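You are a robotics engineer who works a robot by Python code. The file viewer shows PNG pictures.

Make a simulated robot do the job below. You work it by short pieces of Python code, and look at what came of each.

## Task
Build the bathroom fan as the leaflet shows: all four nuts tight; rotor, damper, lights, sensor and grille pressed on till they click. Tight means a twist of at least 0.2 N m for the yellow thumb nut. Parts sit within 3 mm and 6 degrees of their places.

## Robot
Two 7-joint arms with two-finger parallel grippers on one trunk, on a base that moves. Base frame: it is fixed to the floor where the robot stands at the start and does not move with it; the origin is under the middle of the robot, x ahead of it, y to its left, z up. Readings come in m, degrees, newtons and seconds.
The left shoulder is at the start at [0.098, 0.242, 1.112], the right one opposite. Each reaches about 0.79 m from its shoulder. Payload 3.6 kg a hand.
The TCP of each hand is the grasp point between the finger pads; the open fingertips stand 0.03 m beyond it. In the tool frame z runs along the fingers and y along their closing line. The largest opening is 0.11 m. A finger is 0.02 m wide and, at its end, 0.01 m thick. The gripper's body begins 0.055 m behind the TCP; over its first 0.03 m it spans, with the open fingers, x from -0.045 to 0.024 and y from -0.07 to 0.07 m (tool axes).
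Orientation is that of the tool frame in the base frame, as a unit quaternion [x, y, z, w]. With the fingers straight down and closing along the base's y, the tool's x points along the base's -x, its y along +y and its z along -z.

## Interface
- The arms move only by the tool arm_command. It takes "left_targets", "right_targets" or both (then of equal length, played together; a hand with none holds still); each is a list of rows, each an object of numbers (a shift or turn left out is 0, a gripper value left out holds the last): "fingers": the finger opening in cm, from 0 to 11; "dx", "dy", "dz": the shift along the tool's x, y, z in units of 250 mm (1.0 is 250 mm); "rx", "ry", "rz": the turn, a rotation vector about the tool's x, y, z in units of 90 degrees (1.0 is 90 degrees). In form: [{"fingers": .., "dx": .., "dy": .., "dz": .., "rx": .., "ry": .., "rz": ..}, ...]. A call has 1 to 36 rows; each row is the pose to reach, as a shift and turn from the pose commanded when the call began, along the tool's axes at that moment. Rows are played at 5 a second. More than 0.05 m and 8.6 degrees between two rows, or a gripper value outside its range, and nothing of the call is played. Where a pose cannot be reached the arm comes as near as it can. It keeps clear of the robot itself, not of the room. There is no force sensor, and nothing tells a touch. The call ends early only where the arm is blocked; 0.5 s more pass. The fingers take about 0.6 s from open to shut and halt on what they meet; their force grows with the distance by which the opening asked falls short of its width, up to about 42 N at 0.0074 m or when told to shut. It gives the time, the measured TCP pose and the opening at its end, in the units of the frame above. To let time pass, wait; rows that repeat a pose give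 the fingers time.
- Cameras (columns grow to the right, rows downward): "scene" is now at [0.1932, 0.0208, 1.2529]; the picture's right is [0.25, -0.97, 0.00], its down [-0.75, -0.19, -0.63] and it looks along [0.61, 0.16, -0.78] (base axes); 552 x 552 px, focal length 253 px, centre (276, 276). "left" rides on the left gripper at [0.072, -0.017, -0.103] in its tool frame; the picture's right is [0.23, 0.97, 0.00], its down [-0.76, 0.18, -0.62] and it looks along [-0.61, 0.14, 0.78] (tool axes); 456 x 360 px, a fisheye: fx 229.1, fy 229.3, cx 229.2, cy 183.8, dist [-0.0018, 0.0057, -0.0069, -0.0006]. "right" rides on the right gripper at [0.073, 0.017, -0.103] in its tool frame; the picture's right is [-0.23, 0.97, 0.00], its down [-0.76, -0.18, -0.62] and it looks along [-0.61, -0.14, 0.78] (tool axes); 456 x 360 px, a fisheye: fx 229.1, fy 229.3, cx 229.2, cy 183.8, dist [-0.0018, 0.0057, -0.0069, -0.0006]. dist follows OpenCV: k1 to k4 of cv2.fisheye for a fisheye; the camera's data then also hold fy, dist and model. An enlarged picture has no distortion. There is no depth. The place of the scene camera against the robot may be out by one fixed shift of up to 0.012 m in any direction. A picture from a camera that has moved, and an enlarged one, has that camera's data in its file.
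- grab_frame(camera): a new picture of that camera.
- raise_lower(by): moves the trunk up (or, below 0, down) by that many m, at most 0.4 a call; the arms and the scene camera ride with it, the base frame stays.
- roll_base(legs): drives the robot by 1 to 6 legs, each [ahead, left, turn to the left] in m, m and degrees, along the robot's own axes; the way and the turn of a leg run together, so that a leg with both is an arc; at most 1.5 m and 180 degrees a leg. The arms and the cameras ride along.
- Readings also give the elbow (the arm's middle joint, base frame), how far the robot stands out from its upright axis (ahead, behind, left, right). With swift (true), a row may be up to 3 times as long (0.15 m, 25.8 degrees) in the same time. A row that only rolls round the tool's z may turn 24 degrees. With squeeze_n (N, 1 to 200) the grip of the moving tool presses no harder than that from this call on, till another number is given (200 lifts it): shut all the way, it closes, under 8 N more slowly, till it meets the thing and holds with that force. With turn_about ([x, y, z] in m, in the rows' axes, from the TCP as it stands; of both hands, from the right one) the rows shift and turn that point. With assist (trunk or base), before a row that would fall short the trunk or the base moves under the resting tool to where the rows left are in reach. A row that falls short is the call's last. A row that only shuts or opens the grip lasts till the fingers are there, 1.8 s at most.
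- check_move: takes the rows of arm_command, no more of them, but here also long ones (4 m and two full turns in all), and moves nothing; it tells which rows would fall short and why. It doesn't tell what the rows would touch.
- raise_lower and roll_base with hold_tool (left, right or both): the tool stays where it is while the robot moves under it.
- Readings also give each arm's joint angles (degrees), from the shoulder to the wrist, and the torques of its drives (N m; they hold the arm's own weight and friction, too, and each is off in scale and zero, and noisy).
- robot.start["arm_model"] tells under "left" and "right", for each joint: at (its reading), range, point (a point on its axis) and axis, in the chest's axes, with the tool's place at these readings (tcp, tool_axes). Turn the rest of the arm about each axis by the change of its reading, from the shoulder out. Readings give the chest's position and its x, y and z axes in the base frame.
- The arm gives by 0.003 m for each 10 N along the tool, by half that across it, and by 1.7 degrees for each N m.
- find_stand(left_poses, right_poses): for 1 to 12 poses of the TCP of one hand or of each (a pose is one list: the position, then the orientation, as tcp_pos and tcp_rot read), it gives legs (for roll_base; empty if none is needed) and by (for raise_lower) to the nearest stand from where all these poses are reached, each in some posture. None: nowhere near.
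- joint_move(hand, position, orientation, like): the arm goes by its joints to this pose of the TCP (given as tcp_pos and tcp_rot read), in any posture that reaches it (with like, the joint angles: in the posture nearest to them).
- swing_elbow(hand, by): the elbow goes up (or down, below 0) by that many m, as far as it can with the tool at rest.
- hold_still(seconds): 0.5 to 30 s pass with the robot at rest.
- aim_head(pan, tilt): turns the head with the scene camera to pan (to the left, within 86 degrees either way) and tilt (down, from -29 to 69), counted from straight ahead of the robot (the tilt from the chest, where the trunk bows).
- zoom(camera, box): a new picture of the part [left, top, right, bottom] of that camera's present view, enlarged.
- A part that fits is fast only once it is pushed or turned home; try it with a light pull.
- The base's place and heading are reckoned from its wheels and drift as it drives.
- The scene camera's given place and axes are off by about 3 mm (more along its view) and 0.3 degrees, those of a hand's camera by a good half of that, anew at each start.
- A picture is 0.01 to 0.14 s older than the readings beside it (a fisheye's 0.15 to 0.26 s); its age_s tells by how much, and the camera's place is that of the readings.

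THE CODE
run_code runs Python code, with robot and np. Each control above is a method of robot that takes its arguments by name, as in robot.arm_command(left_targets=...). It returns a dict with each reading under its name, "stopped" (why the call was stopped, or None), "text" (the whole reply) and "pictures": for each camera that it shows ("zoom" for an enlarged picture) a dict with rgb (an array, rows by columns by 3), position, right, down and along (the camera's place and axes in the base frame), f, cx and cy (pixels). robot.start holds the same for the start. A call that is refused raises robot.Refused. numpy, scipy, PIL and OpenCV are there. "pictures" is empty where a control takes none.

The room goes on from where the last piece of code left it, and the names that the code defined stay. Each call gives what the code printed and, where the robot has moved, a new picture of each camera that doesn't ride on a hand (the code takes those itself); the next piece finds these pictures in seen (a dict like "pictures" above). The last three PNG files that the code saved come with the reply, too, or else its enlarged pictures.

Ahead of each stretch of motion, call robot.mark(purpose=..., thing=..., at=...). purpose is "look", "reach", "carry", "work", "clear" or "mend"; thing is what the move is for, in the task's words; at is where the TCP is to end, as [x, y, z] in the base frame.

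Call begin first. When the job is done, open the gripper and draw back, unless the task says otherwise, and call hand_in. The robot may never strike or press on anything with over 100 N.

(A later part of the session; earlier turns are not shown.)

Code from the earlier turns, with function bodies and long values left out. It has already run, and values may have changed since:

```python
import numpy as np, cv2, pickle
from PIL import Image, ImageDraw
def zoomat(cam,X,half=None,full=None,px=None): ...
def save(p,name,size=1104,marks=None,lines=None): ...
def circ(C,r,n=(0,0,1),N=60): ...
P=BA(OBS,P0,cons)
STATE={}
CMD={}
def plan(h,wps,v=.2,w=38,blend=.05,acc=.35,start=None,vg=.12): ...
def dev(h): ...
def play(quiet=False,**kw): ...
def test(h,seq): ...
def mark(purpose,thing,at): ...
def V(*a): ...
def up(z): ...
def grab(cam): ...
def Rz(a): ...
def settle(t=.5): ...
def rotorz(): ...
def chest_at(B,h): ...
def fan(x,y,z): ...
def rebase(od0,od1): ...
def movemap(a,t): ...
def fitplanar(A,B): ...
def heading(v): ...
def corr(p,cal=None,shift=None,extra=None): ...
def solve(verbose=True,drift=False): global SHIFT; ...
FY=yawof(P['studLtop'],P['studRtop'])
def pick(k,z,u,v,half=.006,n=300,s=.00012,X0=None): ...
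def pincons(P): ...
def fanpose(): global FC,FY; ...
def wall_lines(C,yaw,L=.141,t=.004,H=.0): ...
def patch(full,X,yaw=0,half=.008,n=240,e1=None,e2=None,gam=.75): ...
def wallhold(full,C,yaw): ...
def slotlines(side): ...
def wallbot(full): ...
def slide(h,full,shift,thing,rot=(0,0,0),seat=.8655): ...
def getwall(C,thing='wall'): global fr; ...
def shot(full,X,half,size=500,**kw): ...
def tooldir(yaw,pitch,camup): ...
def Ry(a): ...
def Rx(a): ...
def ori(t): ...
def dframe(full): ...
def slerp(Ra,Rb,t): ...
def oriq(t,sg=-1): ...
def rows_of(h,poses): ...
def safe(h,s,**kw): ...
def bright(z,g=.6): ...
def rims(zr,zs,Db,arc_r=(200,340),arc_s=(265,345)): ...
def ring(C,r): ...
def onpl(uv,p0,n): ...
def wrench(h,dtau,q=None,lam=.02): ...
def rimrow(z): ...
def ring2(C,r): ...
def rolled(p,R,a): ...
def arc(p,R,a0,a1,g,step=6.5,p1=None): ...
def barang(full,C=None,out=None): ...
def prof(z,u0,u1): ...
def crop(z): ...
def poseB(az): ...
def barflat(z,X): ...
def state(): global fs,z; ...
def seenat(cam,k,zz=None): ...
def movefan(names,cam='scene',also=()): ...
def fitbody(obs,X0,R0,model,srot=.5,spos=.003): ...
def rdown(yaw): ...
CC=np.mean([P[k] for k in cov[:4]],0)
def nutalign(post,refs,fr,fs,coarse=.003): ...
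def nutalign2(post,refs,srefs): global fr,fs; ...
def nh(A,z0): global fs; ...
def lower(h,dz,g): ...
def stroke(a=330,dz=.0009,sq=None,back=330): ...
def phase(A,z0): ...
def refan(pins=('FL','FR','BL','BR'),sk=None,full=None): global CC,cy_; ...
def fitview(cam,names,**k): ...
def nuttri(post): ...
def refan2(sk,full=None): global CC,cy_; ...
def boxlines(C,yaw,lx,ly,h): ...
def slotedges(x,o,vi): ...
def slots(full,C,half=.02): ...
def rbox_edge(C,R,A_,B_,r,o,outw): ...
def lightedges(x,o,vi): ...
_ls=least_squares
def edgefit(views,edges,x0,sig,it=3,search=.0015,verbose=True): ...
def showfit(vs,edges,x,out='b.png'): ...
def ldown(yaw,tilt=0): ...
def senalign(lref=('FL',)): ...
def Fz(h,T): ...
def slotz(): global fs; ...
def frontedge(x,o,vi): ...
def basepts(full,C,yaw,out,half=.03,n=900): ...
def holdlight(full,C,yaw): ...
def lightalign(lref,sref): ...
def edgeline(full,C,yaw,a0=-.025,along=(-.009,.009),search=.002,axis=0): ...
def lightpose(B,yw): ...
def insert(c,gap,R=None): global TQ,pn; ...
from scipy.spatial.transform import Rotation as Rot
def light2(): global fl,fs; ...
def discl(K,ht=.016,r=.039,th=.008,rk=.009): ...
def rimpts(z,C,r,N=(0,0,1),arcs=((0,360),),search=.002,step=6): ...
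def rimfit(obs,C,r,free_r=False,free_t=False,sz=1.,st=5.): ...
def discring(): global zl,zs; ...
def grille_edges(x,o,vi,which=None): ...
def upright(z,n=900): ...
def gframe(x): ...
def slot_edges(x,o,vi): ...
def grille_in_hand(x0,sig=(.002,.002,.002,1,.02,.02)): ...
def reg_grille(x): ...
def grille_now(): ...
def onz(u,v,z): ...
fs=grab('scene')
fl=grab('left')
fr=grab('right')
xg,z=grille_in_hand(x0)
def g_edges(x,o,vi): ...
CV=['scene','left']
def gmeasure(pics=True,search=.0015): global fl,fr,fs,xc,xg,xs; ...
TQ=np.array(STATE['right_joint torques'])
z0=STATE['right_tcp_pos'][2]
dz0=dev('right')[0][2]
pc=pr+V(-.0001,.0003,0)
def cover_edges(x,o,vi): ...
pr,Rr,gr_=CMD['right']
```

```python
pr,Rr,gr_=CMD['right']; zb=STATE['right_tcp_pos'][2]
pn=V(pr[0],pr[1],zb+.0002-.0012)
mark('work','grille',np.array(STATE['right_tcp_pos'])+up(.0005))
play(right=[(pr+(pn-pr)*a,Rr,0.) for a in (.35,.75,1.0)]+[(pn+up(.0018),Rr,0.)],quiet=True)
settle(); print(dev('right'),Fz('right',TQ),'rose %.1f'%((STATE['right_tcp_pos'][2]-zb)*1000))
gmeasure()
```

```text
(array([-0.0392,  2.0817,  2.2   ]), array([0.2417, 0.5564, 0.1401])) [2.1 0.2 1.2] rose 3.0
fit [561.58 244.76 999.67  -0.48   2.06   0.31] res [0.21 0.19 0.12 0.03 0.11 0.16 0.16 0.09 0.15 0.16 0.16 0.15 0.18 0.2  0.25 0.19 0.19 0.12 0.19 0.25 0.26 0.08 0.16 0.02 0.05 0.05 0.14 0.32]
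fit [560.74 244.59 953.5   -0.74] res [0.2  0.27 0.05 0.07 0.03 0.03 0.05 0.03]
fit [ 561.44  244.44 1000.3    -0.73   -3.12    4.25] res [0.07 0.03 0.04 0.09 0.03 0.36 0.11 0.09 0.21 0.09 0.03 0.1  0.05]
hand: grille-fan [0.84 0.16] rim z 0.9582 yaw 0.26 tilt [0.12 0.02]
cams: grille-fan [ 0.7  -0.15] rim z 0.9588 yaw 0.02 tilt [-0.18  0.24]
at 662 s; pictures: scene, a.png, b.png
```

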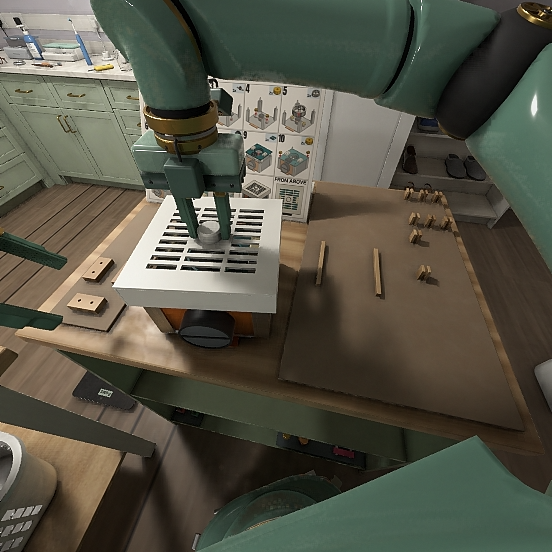

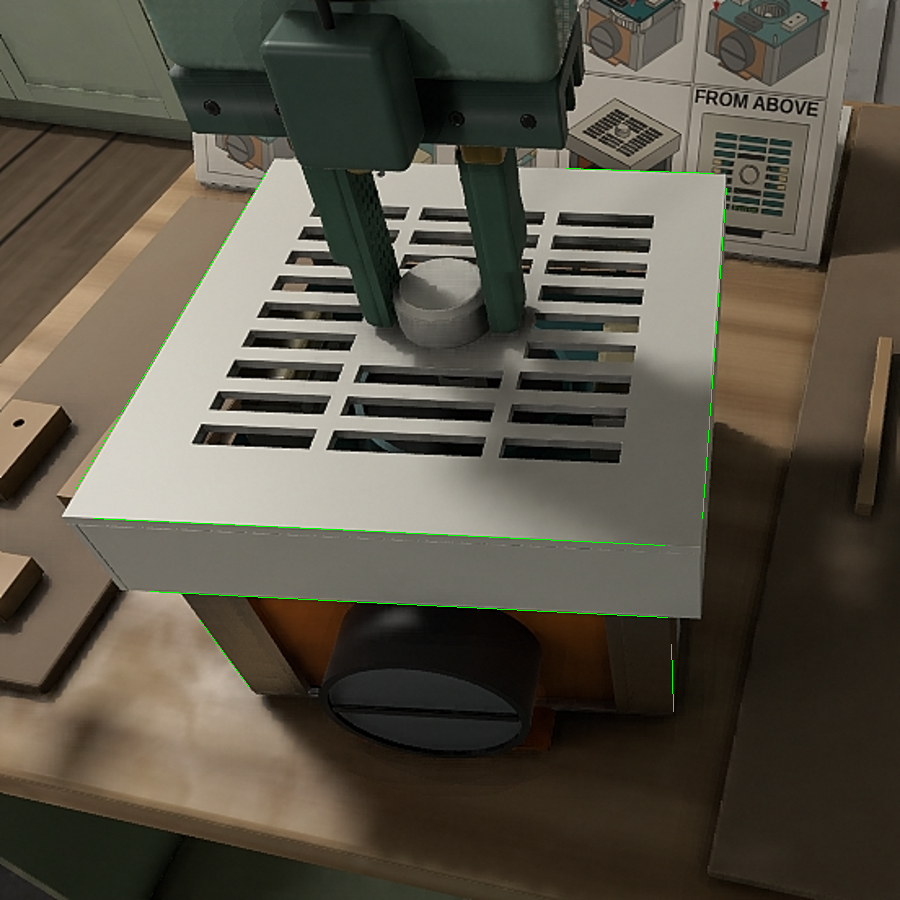

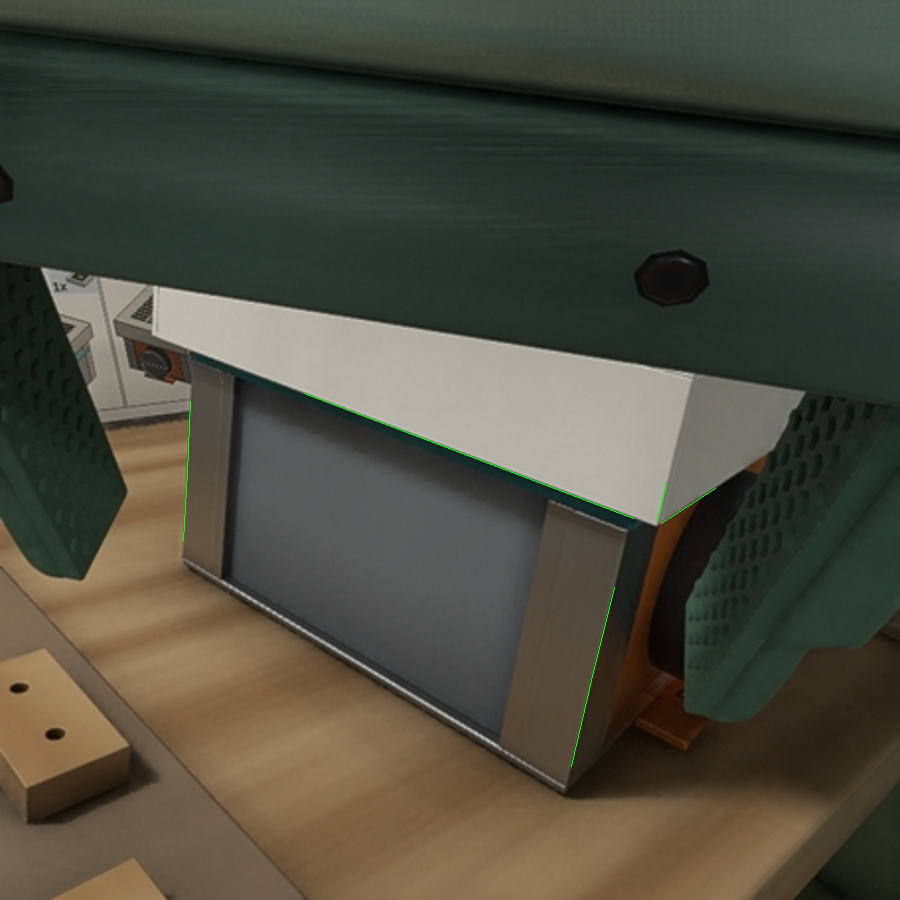

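```python
pan=np.array([(68,168),(560,211),(505,654),(42,606),(568,212),(1074,255),(994,705),(513,657)],float)
sq=np.array([(604,293),(1010,329),(953,659),(563,620)],float)
def Hm(h): return np.append(h,1).reshape(3,3)
def ap(H,p): q=np.c_[p,np.ones(len(p))]@H.T; return q[:,:2]/q[:,2:]
def r1(u):
    H=Hm(u[:8]); hh,gp,sx,sy,ss=u[8:]
    M=np.array([(0,0),(1,0),(1,hh),(0,hh),(1+gp,0),(2+gp,0),(2+gp,hh),(1+gp,hh),(sx,sy),(sx+ss,sy),(sx+ss,sy+ss),(sx,sy+ss)])
    return (ap(H,M)-np.vstack([pan,sq])).ravel()
H0=cv2.getPerspectiveTransform(np.float32([(0,0),(1,0),(1,1.1),(0,1.1)]),np.float32(pan[:4]))
q=_ls(r1,np.r_[H0.ravel()[:8],1.1,.02,1.1,.2,.8]); print(np.round(q.fun,1),q.x[8:]); Hi=np.linalg.inv(Hm(q.x[:8]))
im=np.array([(268,249),(76,351),(518,354),(325,455),(74,397),(322,499),(514,400),(91,497),(308,589),(475,512)],float); U=ap(Hi,im)
def r2(u,persp):
    az,el,s,u0,v0,H,hs,k=u; a=101; b=90
    X=np.array([(a,a,0),(-a,a,0),(a,-a,0),(-a,-a,0),(-a,a,-hs),(-a,-a,-hs),(a,-a,-hs),(-b,b,-H),(-b,-b,-H),(b,-b,-H)],float)
    f=np.array([np.cos(az)*np.cos(el),np.sin(az)*np.cos(el),-np.sin(el)]); rt=np.array([np.sin(az),-np.cos(az),0]); dn=np.cross(f,rt)
    w=1+persp*k*(X@f)*1e-3
    return np.r_[(np.c_[u0+s*(X@rt)/w,v0+s*(X@dn)/w]-U).ravel()*480,k*1e-3]
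for persp in (0,1):
    q=_ls(r2,[.7,.55,.003,.45,.4,134,42,0],args=(persp,),x_scale=[1,1,.003,1,1,100,100,1]); print(persp,np.round(q.fun,1),np.degrees(q.x[:2]),'height',q.x[5],'skirt',q.x[6],q.x[7])
print('measured: top over table',(.9965-.862)*1000)
```

```text
[ 0.9  0.  -1.1 -0.3  0.7  0.7 -0.7  1.  -0.8 -0.5  0.6  0.7 -0.3 -0.2  0.6 -1.5  0.2 -0.2  0.2  0.3 -0.3  0.2 -0.1 -0.3] [1.0941 0.0167 1.1102 0.182  0.808 ]
0 [-1.8  0.7  1.3 -1.6  0.8  2.1 -0.1 -1.2  0.3 -2.3 -1.3 -0.1 -0.5  2.5 -0.   3.2 -0.   2.4  1.3 -5.6  0. ] [35.0584 31.9355] height 136.33619800478726 skirt 40.861724790819856 0.0
1 [-1.9  0.4  1.5 -1.5  0.8  2.2 -0.2 -1.2  0.4 -2.2 -1.4 -0.3 -0.5  2.5 -0.2  3.3 -0.   2.2  1.5 -5.5 -0. ] [35.0496 31.9955] height 136.28581077860963 skirt 40.84497873085529 -0.018952752451043057
measured: top over table 134.50000000000006
at 662 s; pictures: none, as the robot has not moved
```

```python
pr,Rr,gr_=CMD['right']
mark('mend','grille',np.array(STATE['right_tcp_pos'])+up(.023))
s=plan('right',[(pr+V(-.0003,.0002,.023),Rr,0.)],v=.06); safe('right',s)
settle(); print(dev('right'),Fz('right',TQ),'above seat %.1f'%((STATE['right_tcp_pos'][2]-zb)*1000))
gmeasure()
zz=zoomat('right',V(CC[0]+.03,CC[1],.97),half=.09,full=fr); a=zz['rgb'].astype(float)
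Image.fromarray((255*(a/160).clip(0,1)**.5).astype(np.uint8)).resize((1000,1000),Image.LANCZOS).save('c.png')
```

```text
right t 662.6 tcp [0.5622 0.243  1.0545] dev mm [1.8 0.7 2.4] deg [0.01 0.33 0.02] gap 0.0353 
    q [120.1, 15.4, -87.4, 90.7, -113.7, 119.2, 57.0] tq [16.32, 0.15, 6.8, -1.8, 0.12, -0.01, -0.1]
(array([1.7608, 0.8817, 2.5   ]), array([0.0116, 0.3288, 0.0242])) [ 0.2 -1.7 -0.9] above seat 26.3
fit [ 561.86  244.01 1022.96   -0.62   -4.08    2.89] res [0.1  0.16 0.11 0.03 0.1  0.13 0.11 0.06 0.11 0.1  0.15 0.01 0.28 0.18 0.1  0.15 0.15 0.07 0.2  0.27 0.25 0.08 0.09 0.07 0.02 0.02 0.17 0.34]
fit [560.82 244.57 953.5   -0.59] res [0.36 0.26 0.01 0.03 0.06 0.01 0.04 0.01]
fit [ 561.69  243.89 1023.38   -0.7    -9.54    3.07] res [0.13 0.11 0.03 0.03 0.06 0.24 0.07 0.09 0.05 0.05 0.25 0.06 0.01]
hand: grille-fan [ 1.04 -0.56] rim z 0.9815 yaw -0.03 tilt [-0.23  0.17]
cams: grille-fan [ 0.87 -0.68] rim z 0.9819 yaw -0.11 tilt [-0.55  0.18]
at 663 s; pictures: scene, a.png, b.png, c.png
```

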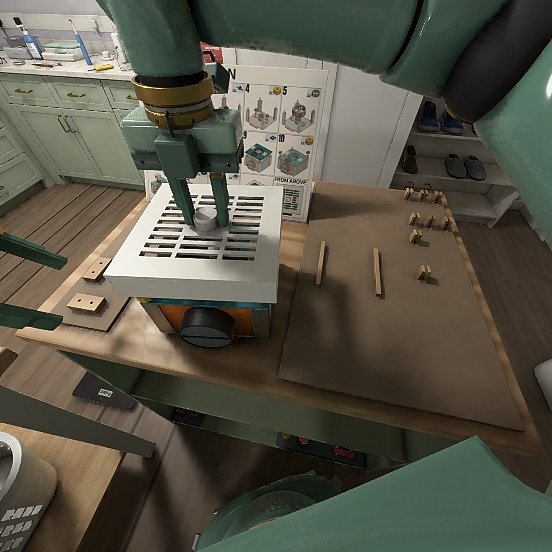

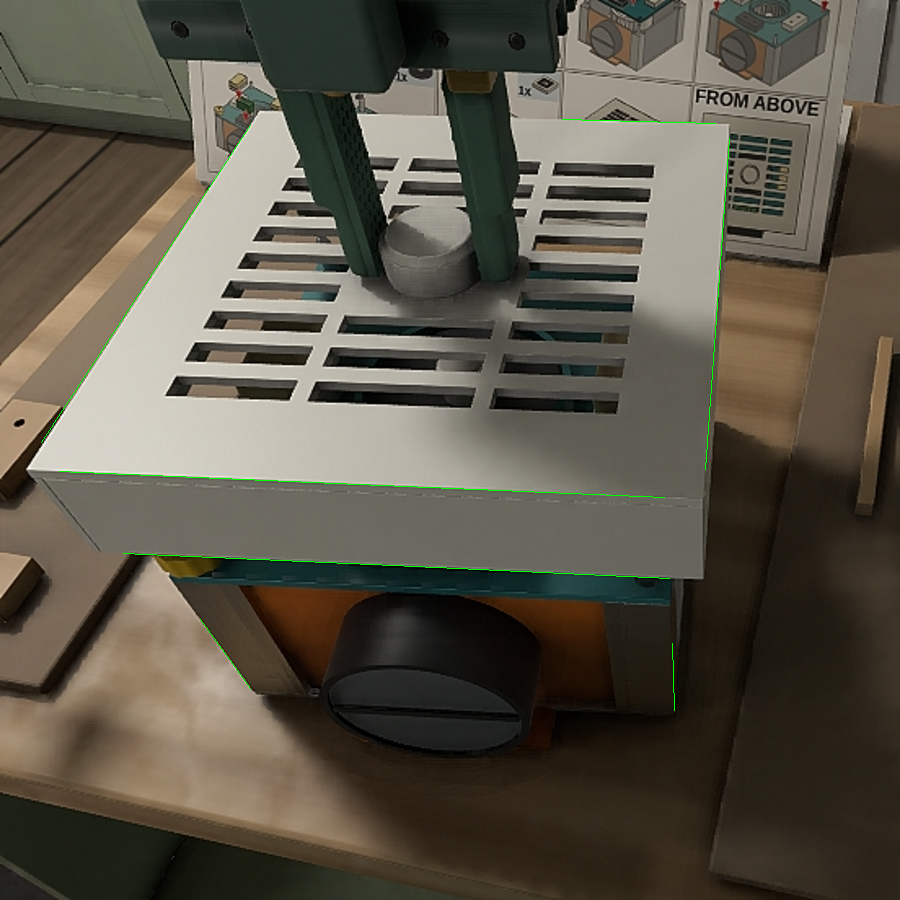

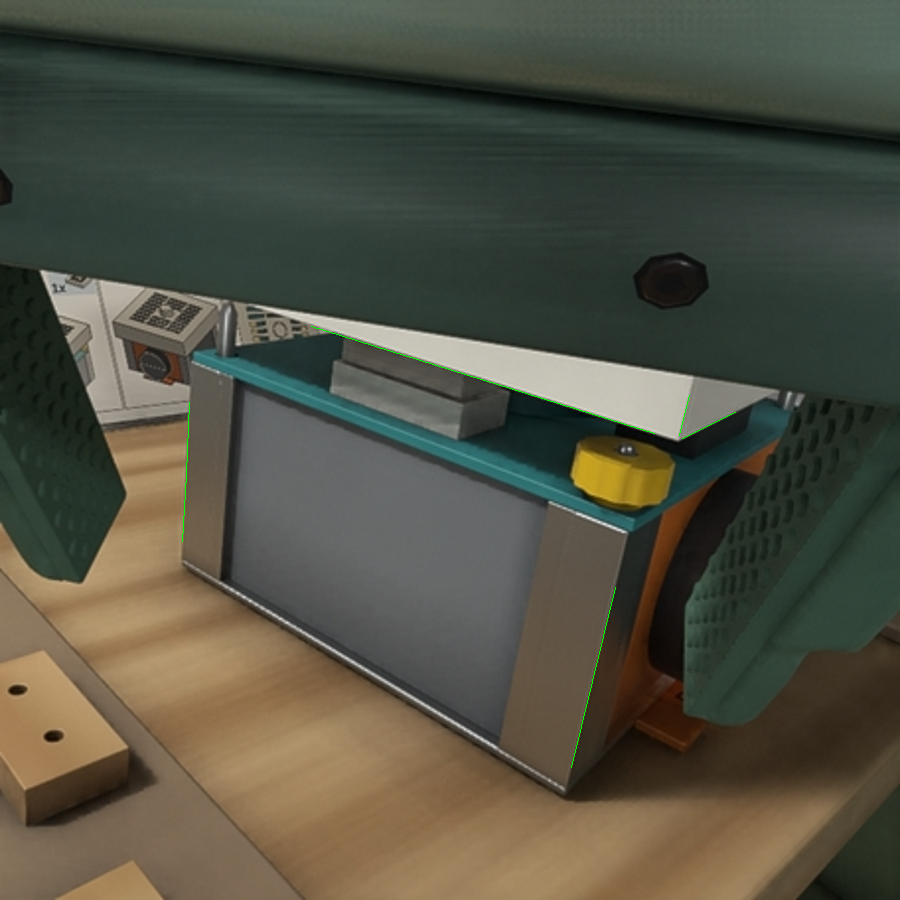

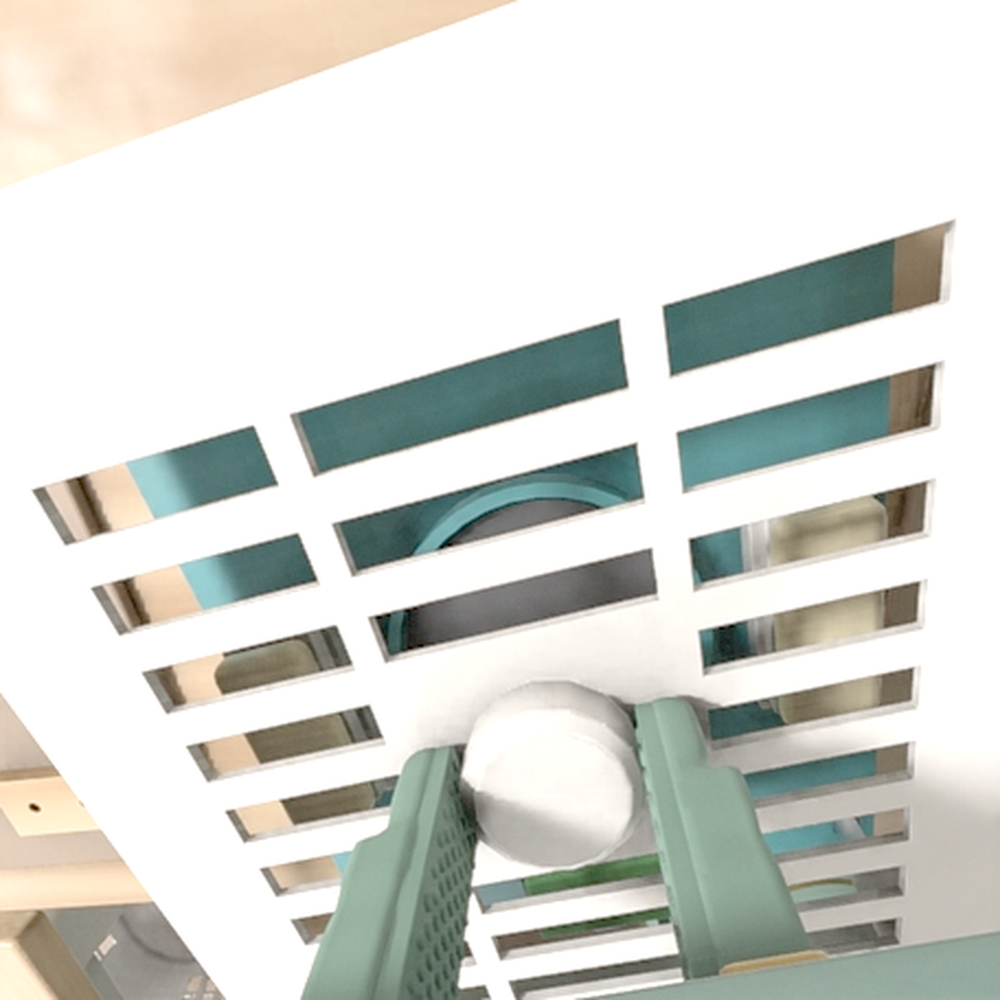

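```python
def bright(z,n=900,g=.6,pc=97):
    a=z['rgb'].astype(float); return Image.fromarray((255*(a/np.percentile(a,pc)).clip(0,1)**g).astype(np.uint8)).resize((n,int(n*a.shape[0]/a.shape[1])),Image.LANCZOS)
C,R_=gframe(xg)
def tube(sx,sy): 
    b=C+R_@V(sx*.081,sy*.081,-.042); return [circ(b,.0035),circ(b,.007)]
z=zoomat('right',P['FR']+up(.01),half=.035,full=fr); z2=dict(z); z2['rgb']=np.array(bright(z,z['rgb'].shape[1])); save(z2,'a.png',900,lines=tube(-1,-1),marks=[P['FR']])
z=zoomat('scene',P['BL']+up(.01),half=.035,full=fs); z2=dict(z); z2['rgb']=np.array(bright(z,z['rgb'].shape[1])); save(z2,'b.png',900,lines=tube(1,1),marks=[P['BL']])
z=zoomat('left',P['BL'],half=.03,full=fl); bright(z).rotate(180).save('c.png')
```

```text
at 663 s; pictures: a.png, b.png, c.png
```

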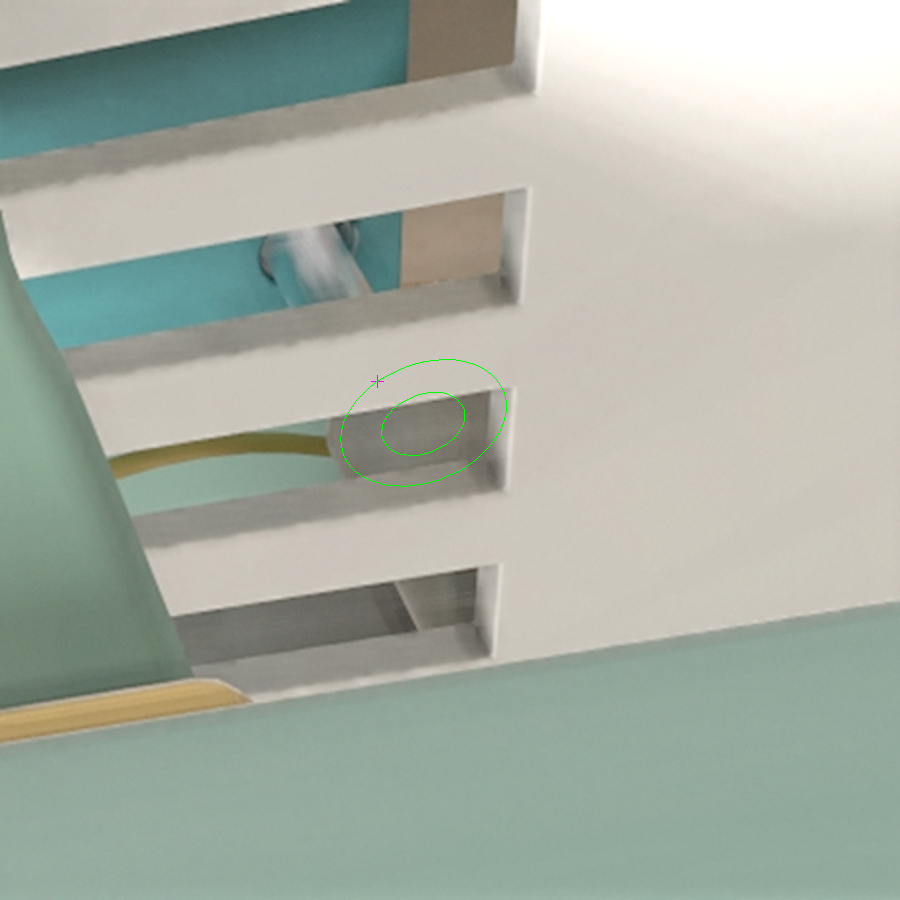

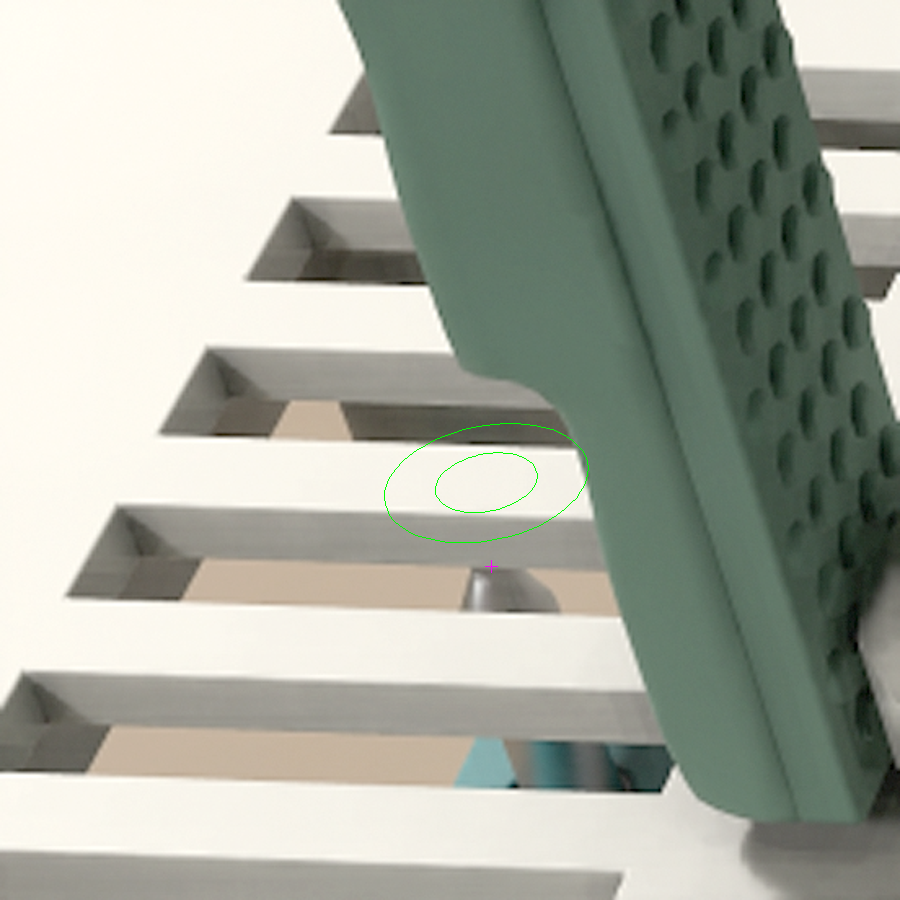

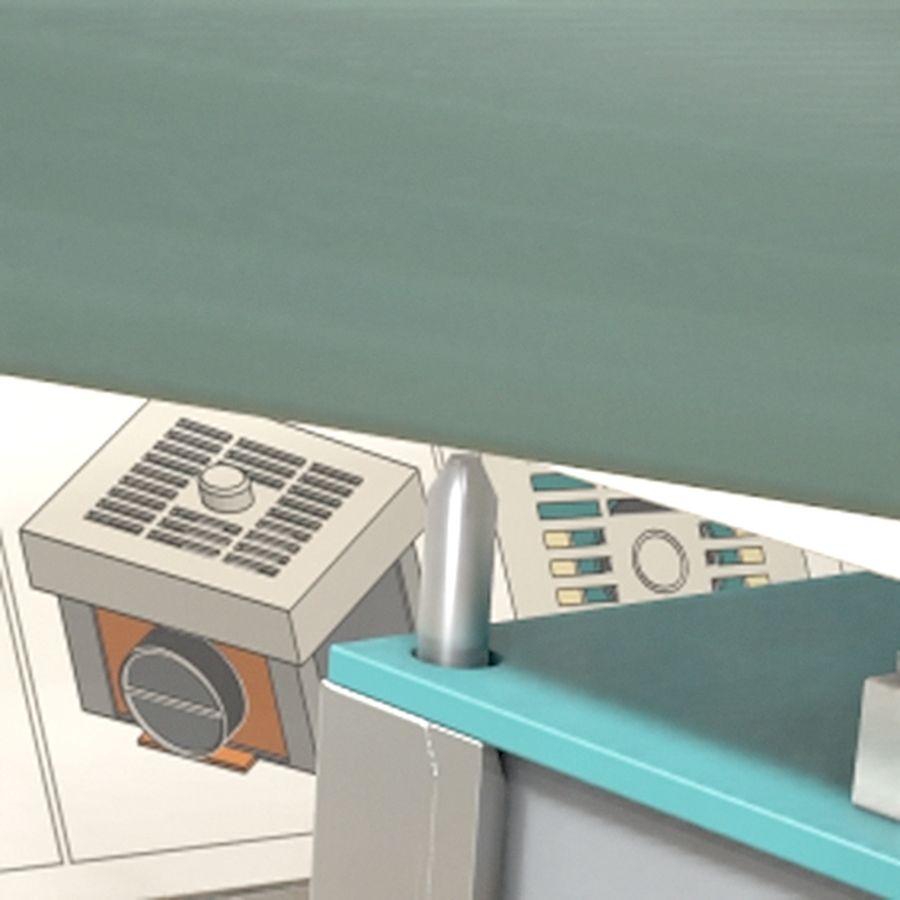

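```python
pr,Rr,gr_=CMD['right']; TQ=np.array(STATE['right_joint torques'])
Rr=Rot.from_rotvec(np.radians([.15,-.1,0.])).as_matrix()@Rr
pc=V(pr[0]-.0002,pr[1]-.0002,zb-.0022)        # command at which the grille just reaches its seat
mark('work','grille',V(.5606,.245,zb))
for rows in ((.023,.018,.012,.007),(.0045,),(.002,),(-.0005,),(-.003,)):
    play(right=[(pc+up(a),Rr,0.) for a in rows],quiet=True)
    d=dev('right'); W=Fz('right',TQ); print(rows[-1],np.round(d[0],1),np.round(d[1],2),W,'above seat %.1f'%((STATE['right_tcp_pos'][2]-zb)*1000))
gmeasure()
```

```text
0.007 [0.9 3.2 2.5] [-0.14  0.54  0.03] [-1.8 -4.   0.4] above seat 7.3
0.0045 [1.5 2.3 3.3] [-0.02  0.54  0.03] [-2.1 -4.2 -0.1] above seat 5.6
0.002 [0.5 2.3 1.7] [-0.02  0.54  0.03] [-0.8 -2.9 -0.5] above seat 1.5
-0.0005 [0.8 1.9 2.5] [0.09 0.43 0.03] [-1.1 -2.9 -1.6] above seat -0.2
-0.003 [0.4 3.6 5. ] [0.09 0.43 0.03] [ 1.  -0.7 -4.2] above seat -0.2
fit [561.48 245.81 996.    -0.54   1.78  -3.37] res [0.22 0.16 0.15 0.03 0.11 0.14 0.11 0.14 0.11 0.18 0.19 0.16 0.16 0.27 0.16 0.19 0.16 0.06 0.14 0.27 0.27 0.07 0.12 0.02 0.06 0.03 0.2  0.23]
fit [560.86 244.64 953.5   -0.5 ] res [0.34 0.2  0.03 0.02 0.05 0.03 0.02 0.03]
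fit [560.61 245.11 996.63  -0.79  -2.24   2.26] res [0.11 0.01 0.03 0.04 0.05 0.38 0.11 0.12 0.23 0.15 0.02 0.03 0.04]
hand: grille-fan [0.61 1.17] rim z 0.9545 yaw -0.04 tilt [ 0.1  -0.19]
cams: grille-fan [-0.26  0.47] rim z 0.9551 yaw -0.28 tilt [-0.13  0.13]
at 667 s; pictures: scene, a.png, b.png
```

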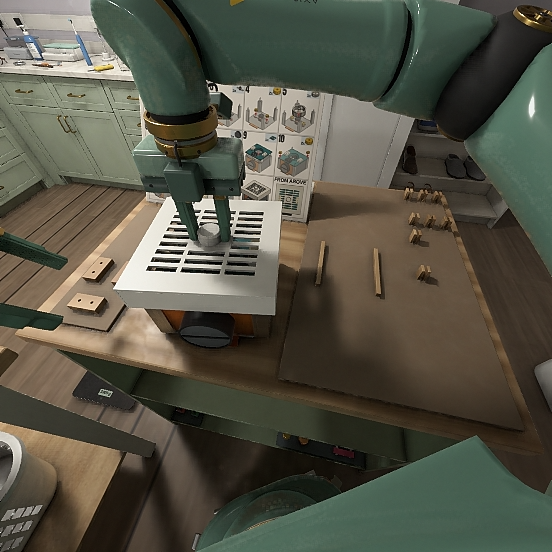

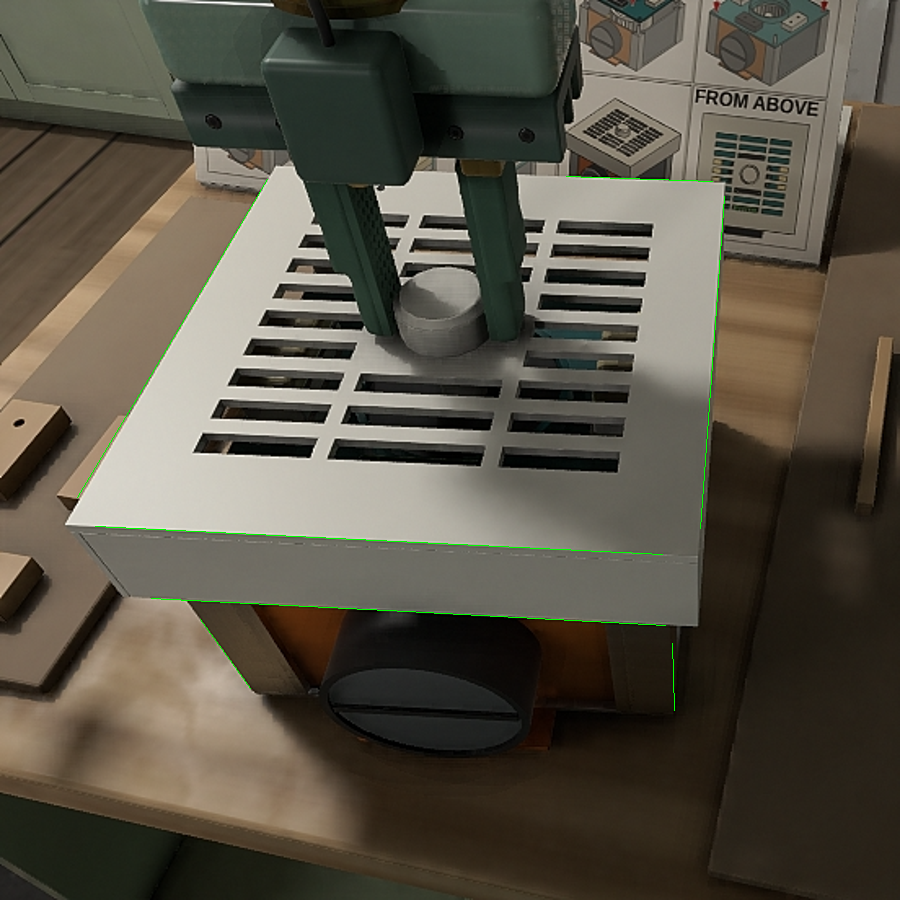

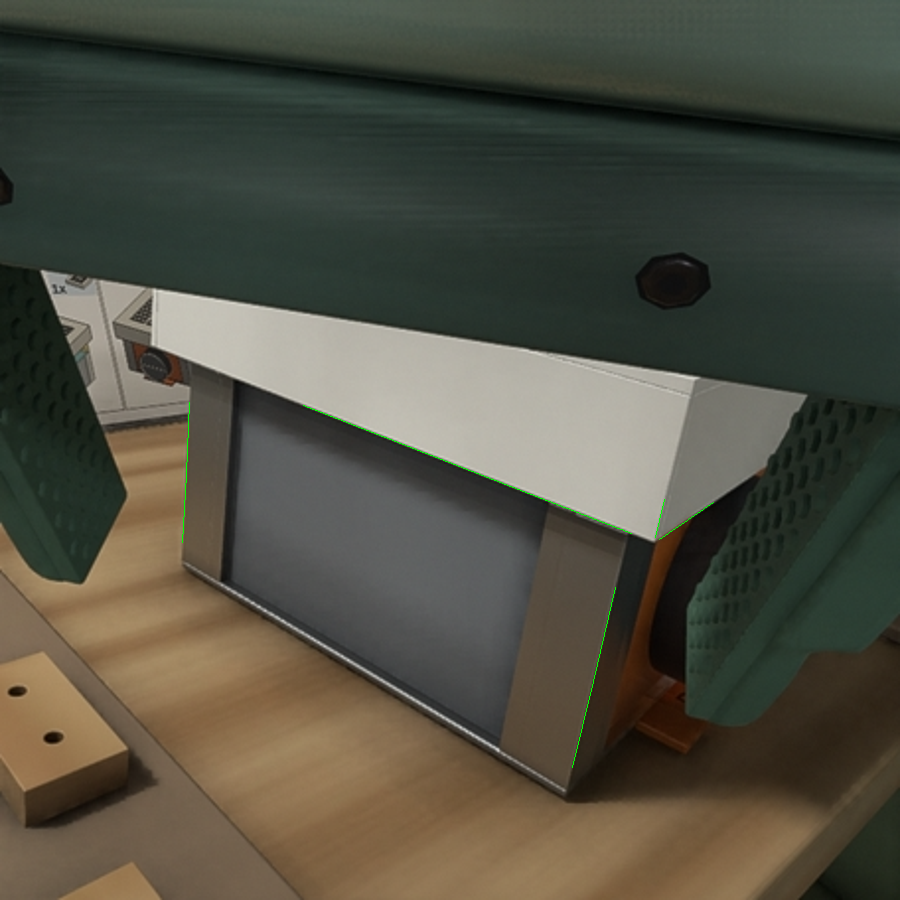

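```python
mark('work','grille',V(.5606,.245,zb))
r=play(right=[(pc+up(a),Rr,0.) for a in (-.007,-.011,-.014,-.0158)],quiet=True)
d=dev('right'); print(np.round(d[0],1),np.round(d[1],2),Fz('right',TQ),'above seat %.1f'%((STATE['right_tcp_pos'][2]-zb)*1000))
for rows in ((-.011,-.005,-.0015,0.),(.0013,)):
    play(right=[(pc+up(a),Rr,0.) for a in rows],quiet=True)
    d=dev('right'); print(rows[-1],np.round(d[0],1),np.round(d[1],2),Fz('right',TQ),'above seat %.1f'%((STATE['right_tcp_pos'][2]-zb)*1000))
gmeasure()
```

```text
[ 0.3  3.6 17.8] [ 0.09  0.2  -0.09] [ -5.   -2.3 -33.1] above seat -0.2
0.0 [0.3 3.6 2. ] [ 0.09  0.2  -0.09] [ 0.7 -3.9  3.3] above seat -0.2
0.0013 [0.3 3.6 0.7] [ 0.09  0.2  -0.09] [ 2.  -0.4  5.8] above seat -0.2
fit [561.02 245.79 996.56  -0.58   2.59  -3.87] res [0.23 0.16 0.18 0.04 0.12 0.16 0.13 0.13 0.14 0.19 0.24 0.21 0.26 0.19 0.13 0.2  0.16 0.08 0.17 0.24 0.26 0.08 0.13 0.02 0.04 0.05 0.19 0.38]
fit [560.12 243.89 953.5   -0.65] res [0.39 0.29 0.04 0.   0.03 0.04 0.03 0.03]
fit [560.14 245.1  996.72  -0.7   -5.21   3.94] res [0.16 0.19 0.03 0.18 0.11 0.35 0.09 0.11 0.11 0.02 0.24 0.19 0.02]
hand: grille-fan [0.9 1.9] rim z 0.9551 yaw 0.06 tilt [ 0.15 -0.22]
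cams: grille-fan [0.02 1.21] rim z 0.9552 yaw -0.05 tilt [-0.3   0.23]
at 669 s; pictures: scene, a.png, b.png
```

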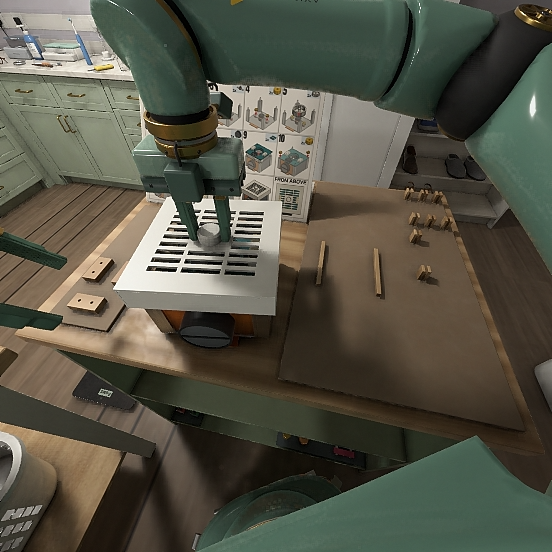

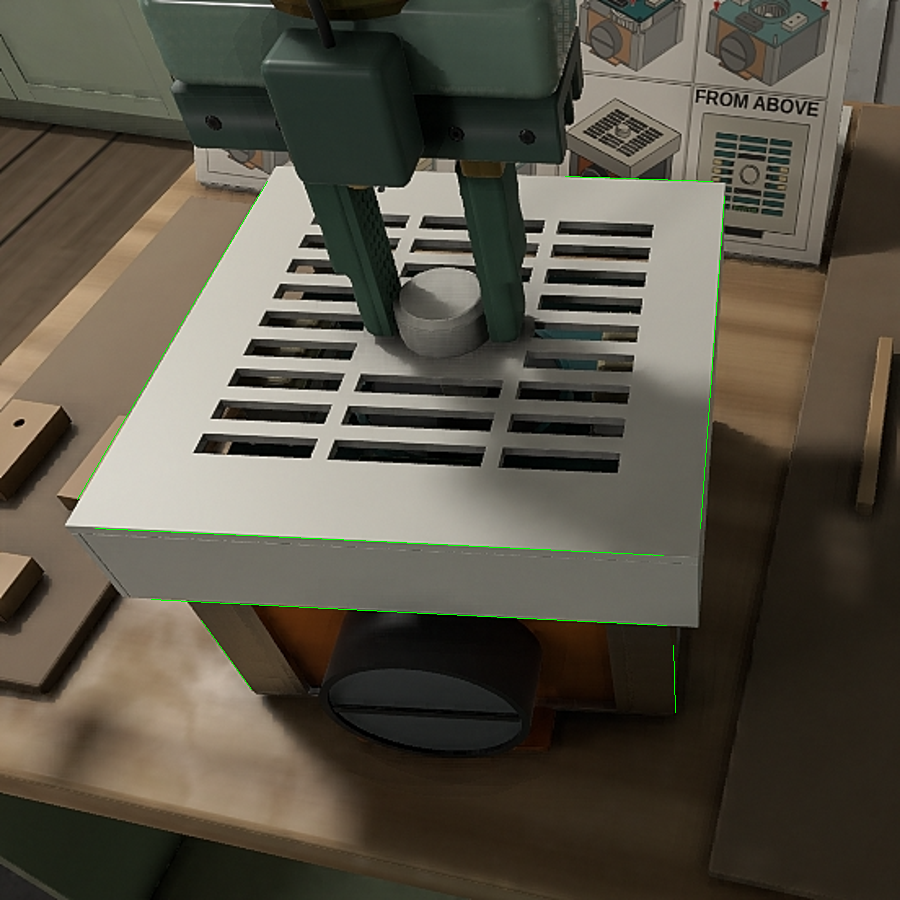

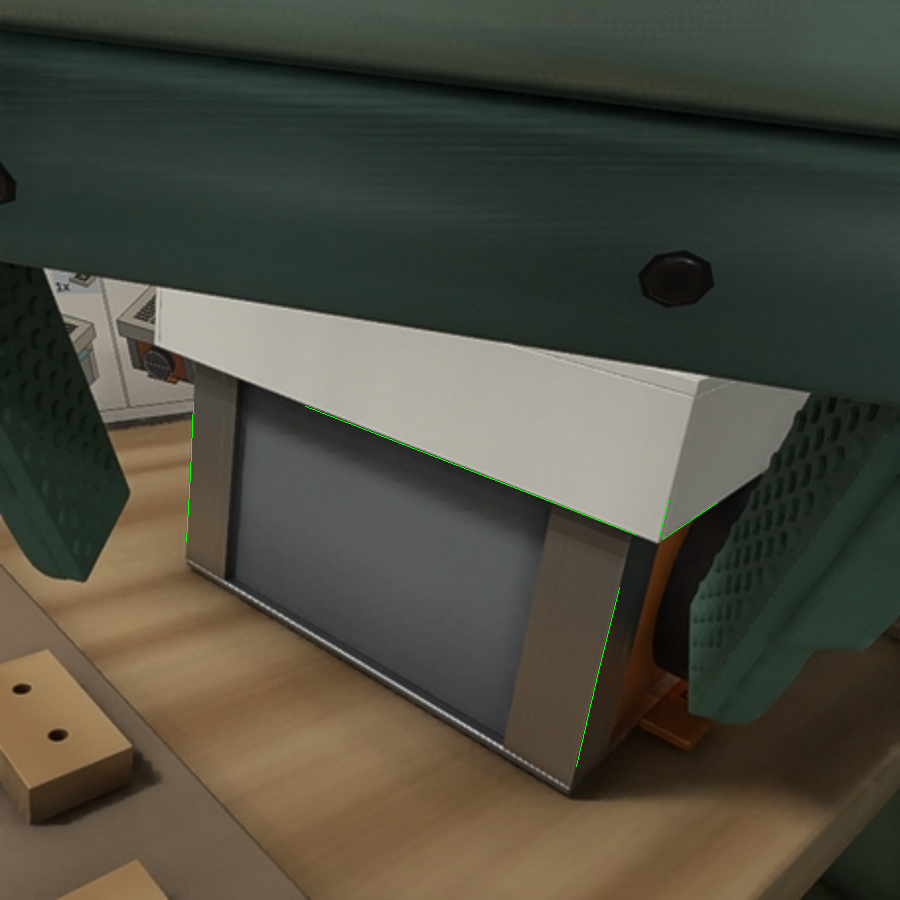

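```python
for a in (.0022,.003):
    play(right=[(pc+up(a),Rr,0.)],quiet=True)
    d=dev('right'); rose=(STATE['right_tcp_pos'][2]-zb)*1000; print(a,np.round(d[0],1),np.round(d[1],2),Fz('right',TQ),'above seat %.1f'%rose)
    if rose>.8: break
gmeasure()
```

```text
0.0022 [ 0.3  3.6 -0.2] [0.09 0.43 0.03] [ 0.6 -2.3  7.7] above seat -0.2
0.003 [ 0.4  3.6 -1. ] [0.09 0.43 0.03] [ 4.1 -1.1 10.4] above seat -0.2
fit [560.87 245.35 996.94  -0.54   3.18   0.02] res [0.22 0.18 0.17 0.05 0.12 0.16 0.11 0.15 0.11 0.23 0.21 0.22 0.19 0.26 0.05 0.2  0.17 0.07 0.17 0.26 0.27 0.1  0.11 0.02 0.06 0.02 0.21 0.28]
fit [560.1  243.78 953.5   -0.61] res [0.34 0.19 0.09 0.06 0.03 0.04 0.03 0.07]
fit [560.18 245.14 996.7   -0.66  -5.49   4.1 ] res [0.17 0.22 0.06 0.24 0.11 0.32 0.07 0.13 0.06 0.06 0.2  0.27 0.03]
hand: grille-fan [0.77 1.57] rim z 0.9554 yaw 0.07 tilt [0.18 0.  ]
cams: grille-fan [0.08 1.36] rim z 0.9552 yaw -0.04 tilt [-0.31  0.23]
at 669 s; pictures: scene, a.png, b.png
```

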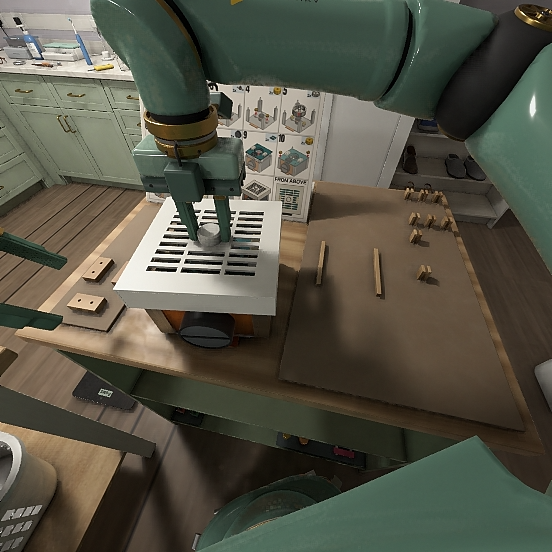

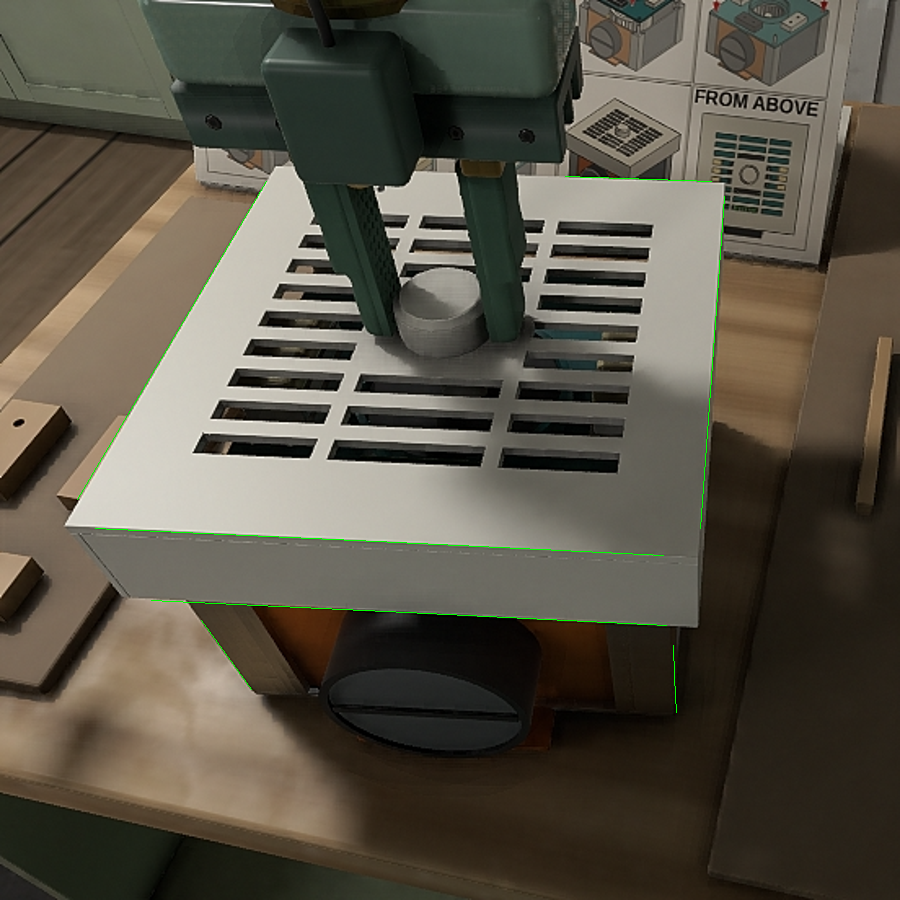

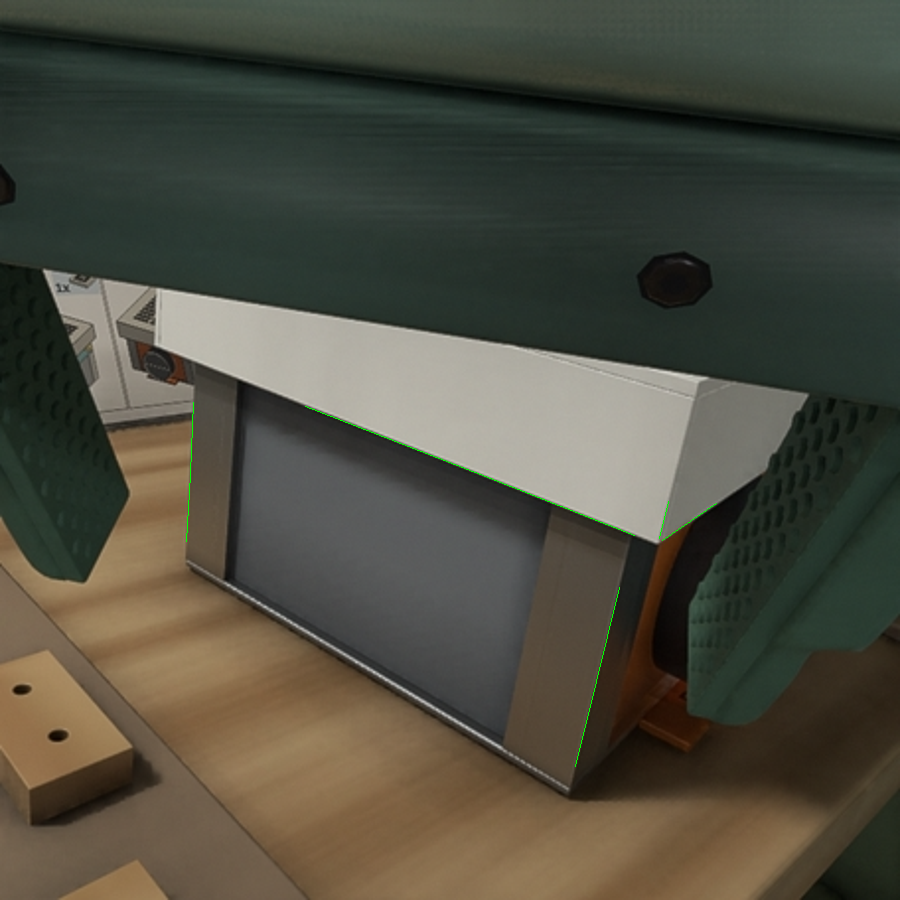

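```python
mark('clear','grille',V(.55,.06,1.13))
play(right=[(pc,Rr,0.),(pc,Rr,.056)],quiet=True)
pr,Rr,gr_=CMD['right']; p,R,g=CMD['left']
sr=plan('right',[(pr+up(.07),Rr,.056),(V(.57,.02,1.13),Rz(-8)@Rr,.07)],v=.18,blend=.05)
sl=plan('left',[(p-R[:,2]*.04+V(-.01,.04,0),R,g)],v=.06)
a=test('left',sl); b=test('right',sr); print(len(sl),len(sr),a,b); assert 'every row' in a and 'every row' in b
n=max(len(sl),len(sr)); sl=[CMD['left']]*(n-len(sl))+sl; sr=sr+[sr[-1]]*(n-len(sr))
play(left=sl,right=sr); settle()
fs=grab('scene'); fl=grab('left'); fr=grab('right')
zs=zoomat('scene',V(.53,.245,.96),half=.18,full=fs)
SEG=[{'n0':[(-.09,0),(0,.09)],'n1':[(-.09,0),(0,.09)],'f0':[(-.09,0),(0,.09)],'l0':[(-.09,0),(0,.09)],'r0':[(-.09,0),(0,.09)]}]
xs=edgefit([zs],g_edges,[.5605,.2451,.9966,FY,0,0],[.002,.002,.002,.5,.01,.01],search=.0015,it=4); print(np.degrees(xs[4:]))
save(zs,'a.png',1000)
bright(zoomat('scene',V(.455,.245,.905),half=.07,full=fs),900,.6).save('b.png')
bright(zoomat('left',V(.50,.28,.93),half=.13,full=fl),900,.8).rotate(180).save('c.png')
```

```text
7 11 every row is in reach every row is in reach
left t 672.8 tcp [0.4466 0.5123 1.0267] dev mm [-3.5  3.7  2.7] deg [-0.43 -0.1   0.16] gap 0.0995 
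    q [109.9, 71.5, -83.8, 111.5, 145.4, -91.7, -14.3] tq [11.01, -1.06, 7.24, -2.12, 0.3, 0.64, 0.02]
right t 672.8 tcp [0.5731 0.0225 1.1334] dev mm [3.1 2.5 3.4] deg [0.15 0.33 0.45] gap 0.0702 
    q [136.8, 52.4, -90.5, 111.9, -110.0, 134.0, 42.5] tq [11.43, -4.09, 4.54, -3.07, 0.0, -0.02, -0.04]
fit [560.99 245.17 995.99  -0.67  -1.35  -0.64] res [0.07 0.14 0.16 0.12 0.03 0.07 0.05 0.01 0.02 0.04]
[-0.0773 -0.0366]
at 673 s; pictures: scene, a.png, b.png, c.png
```

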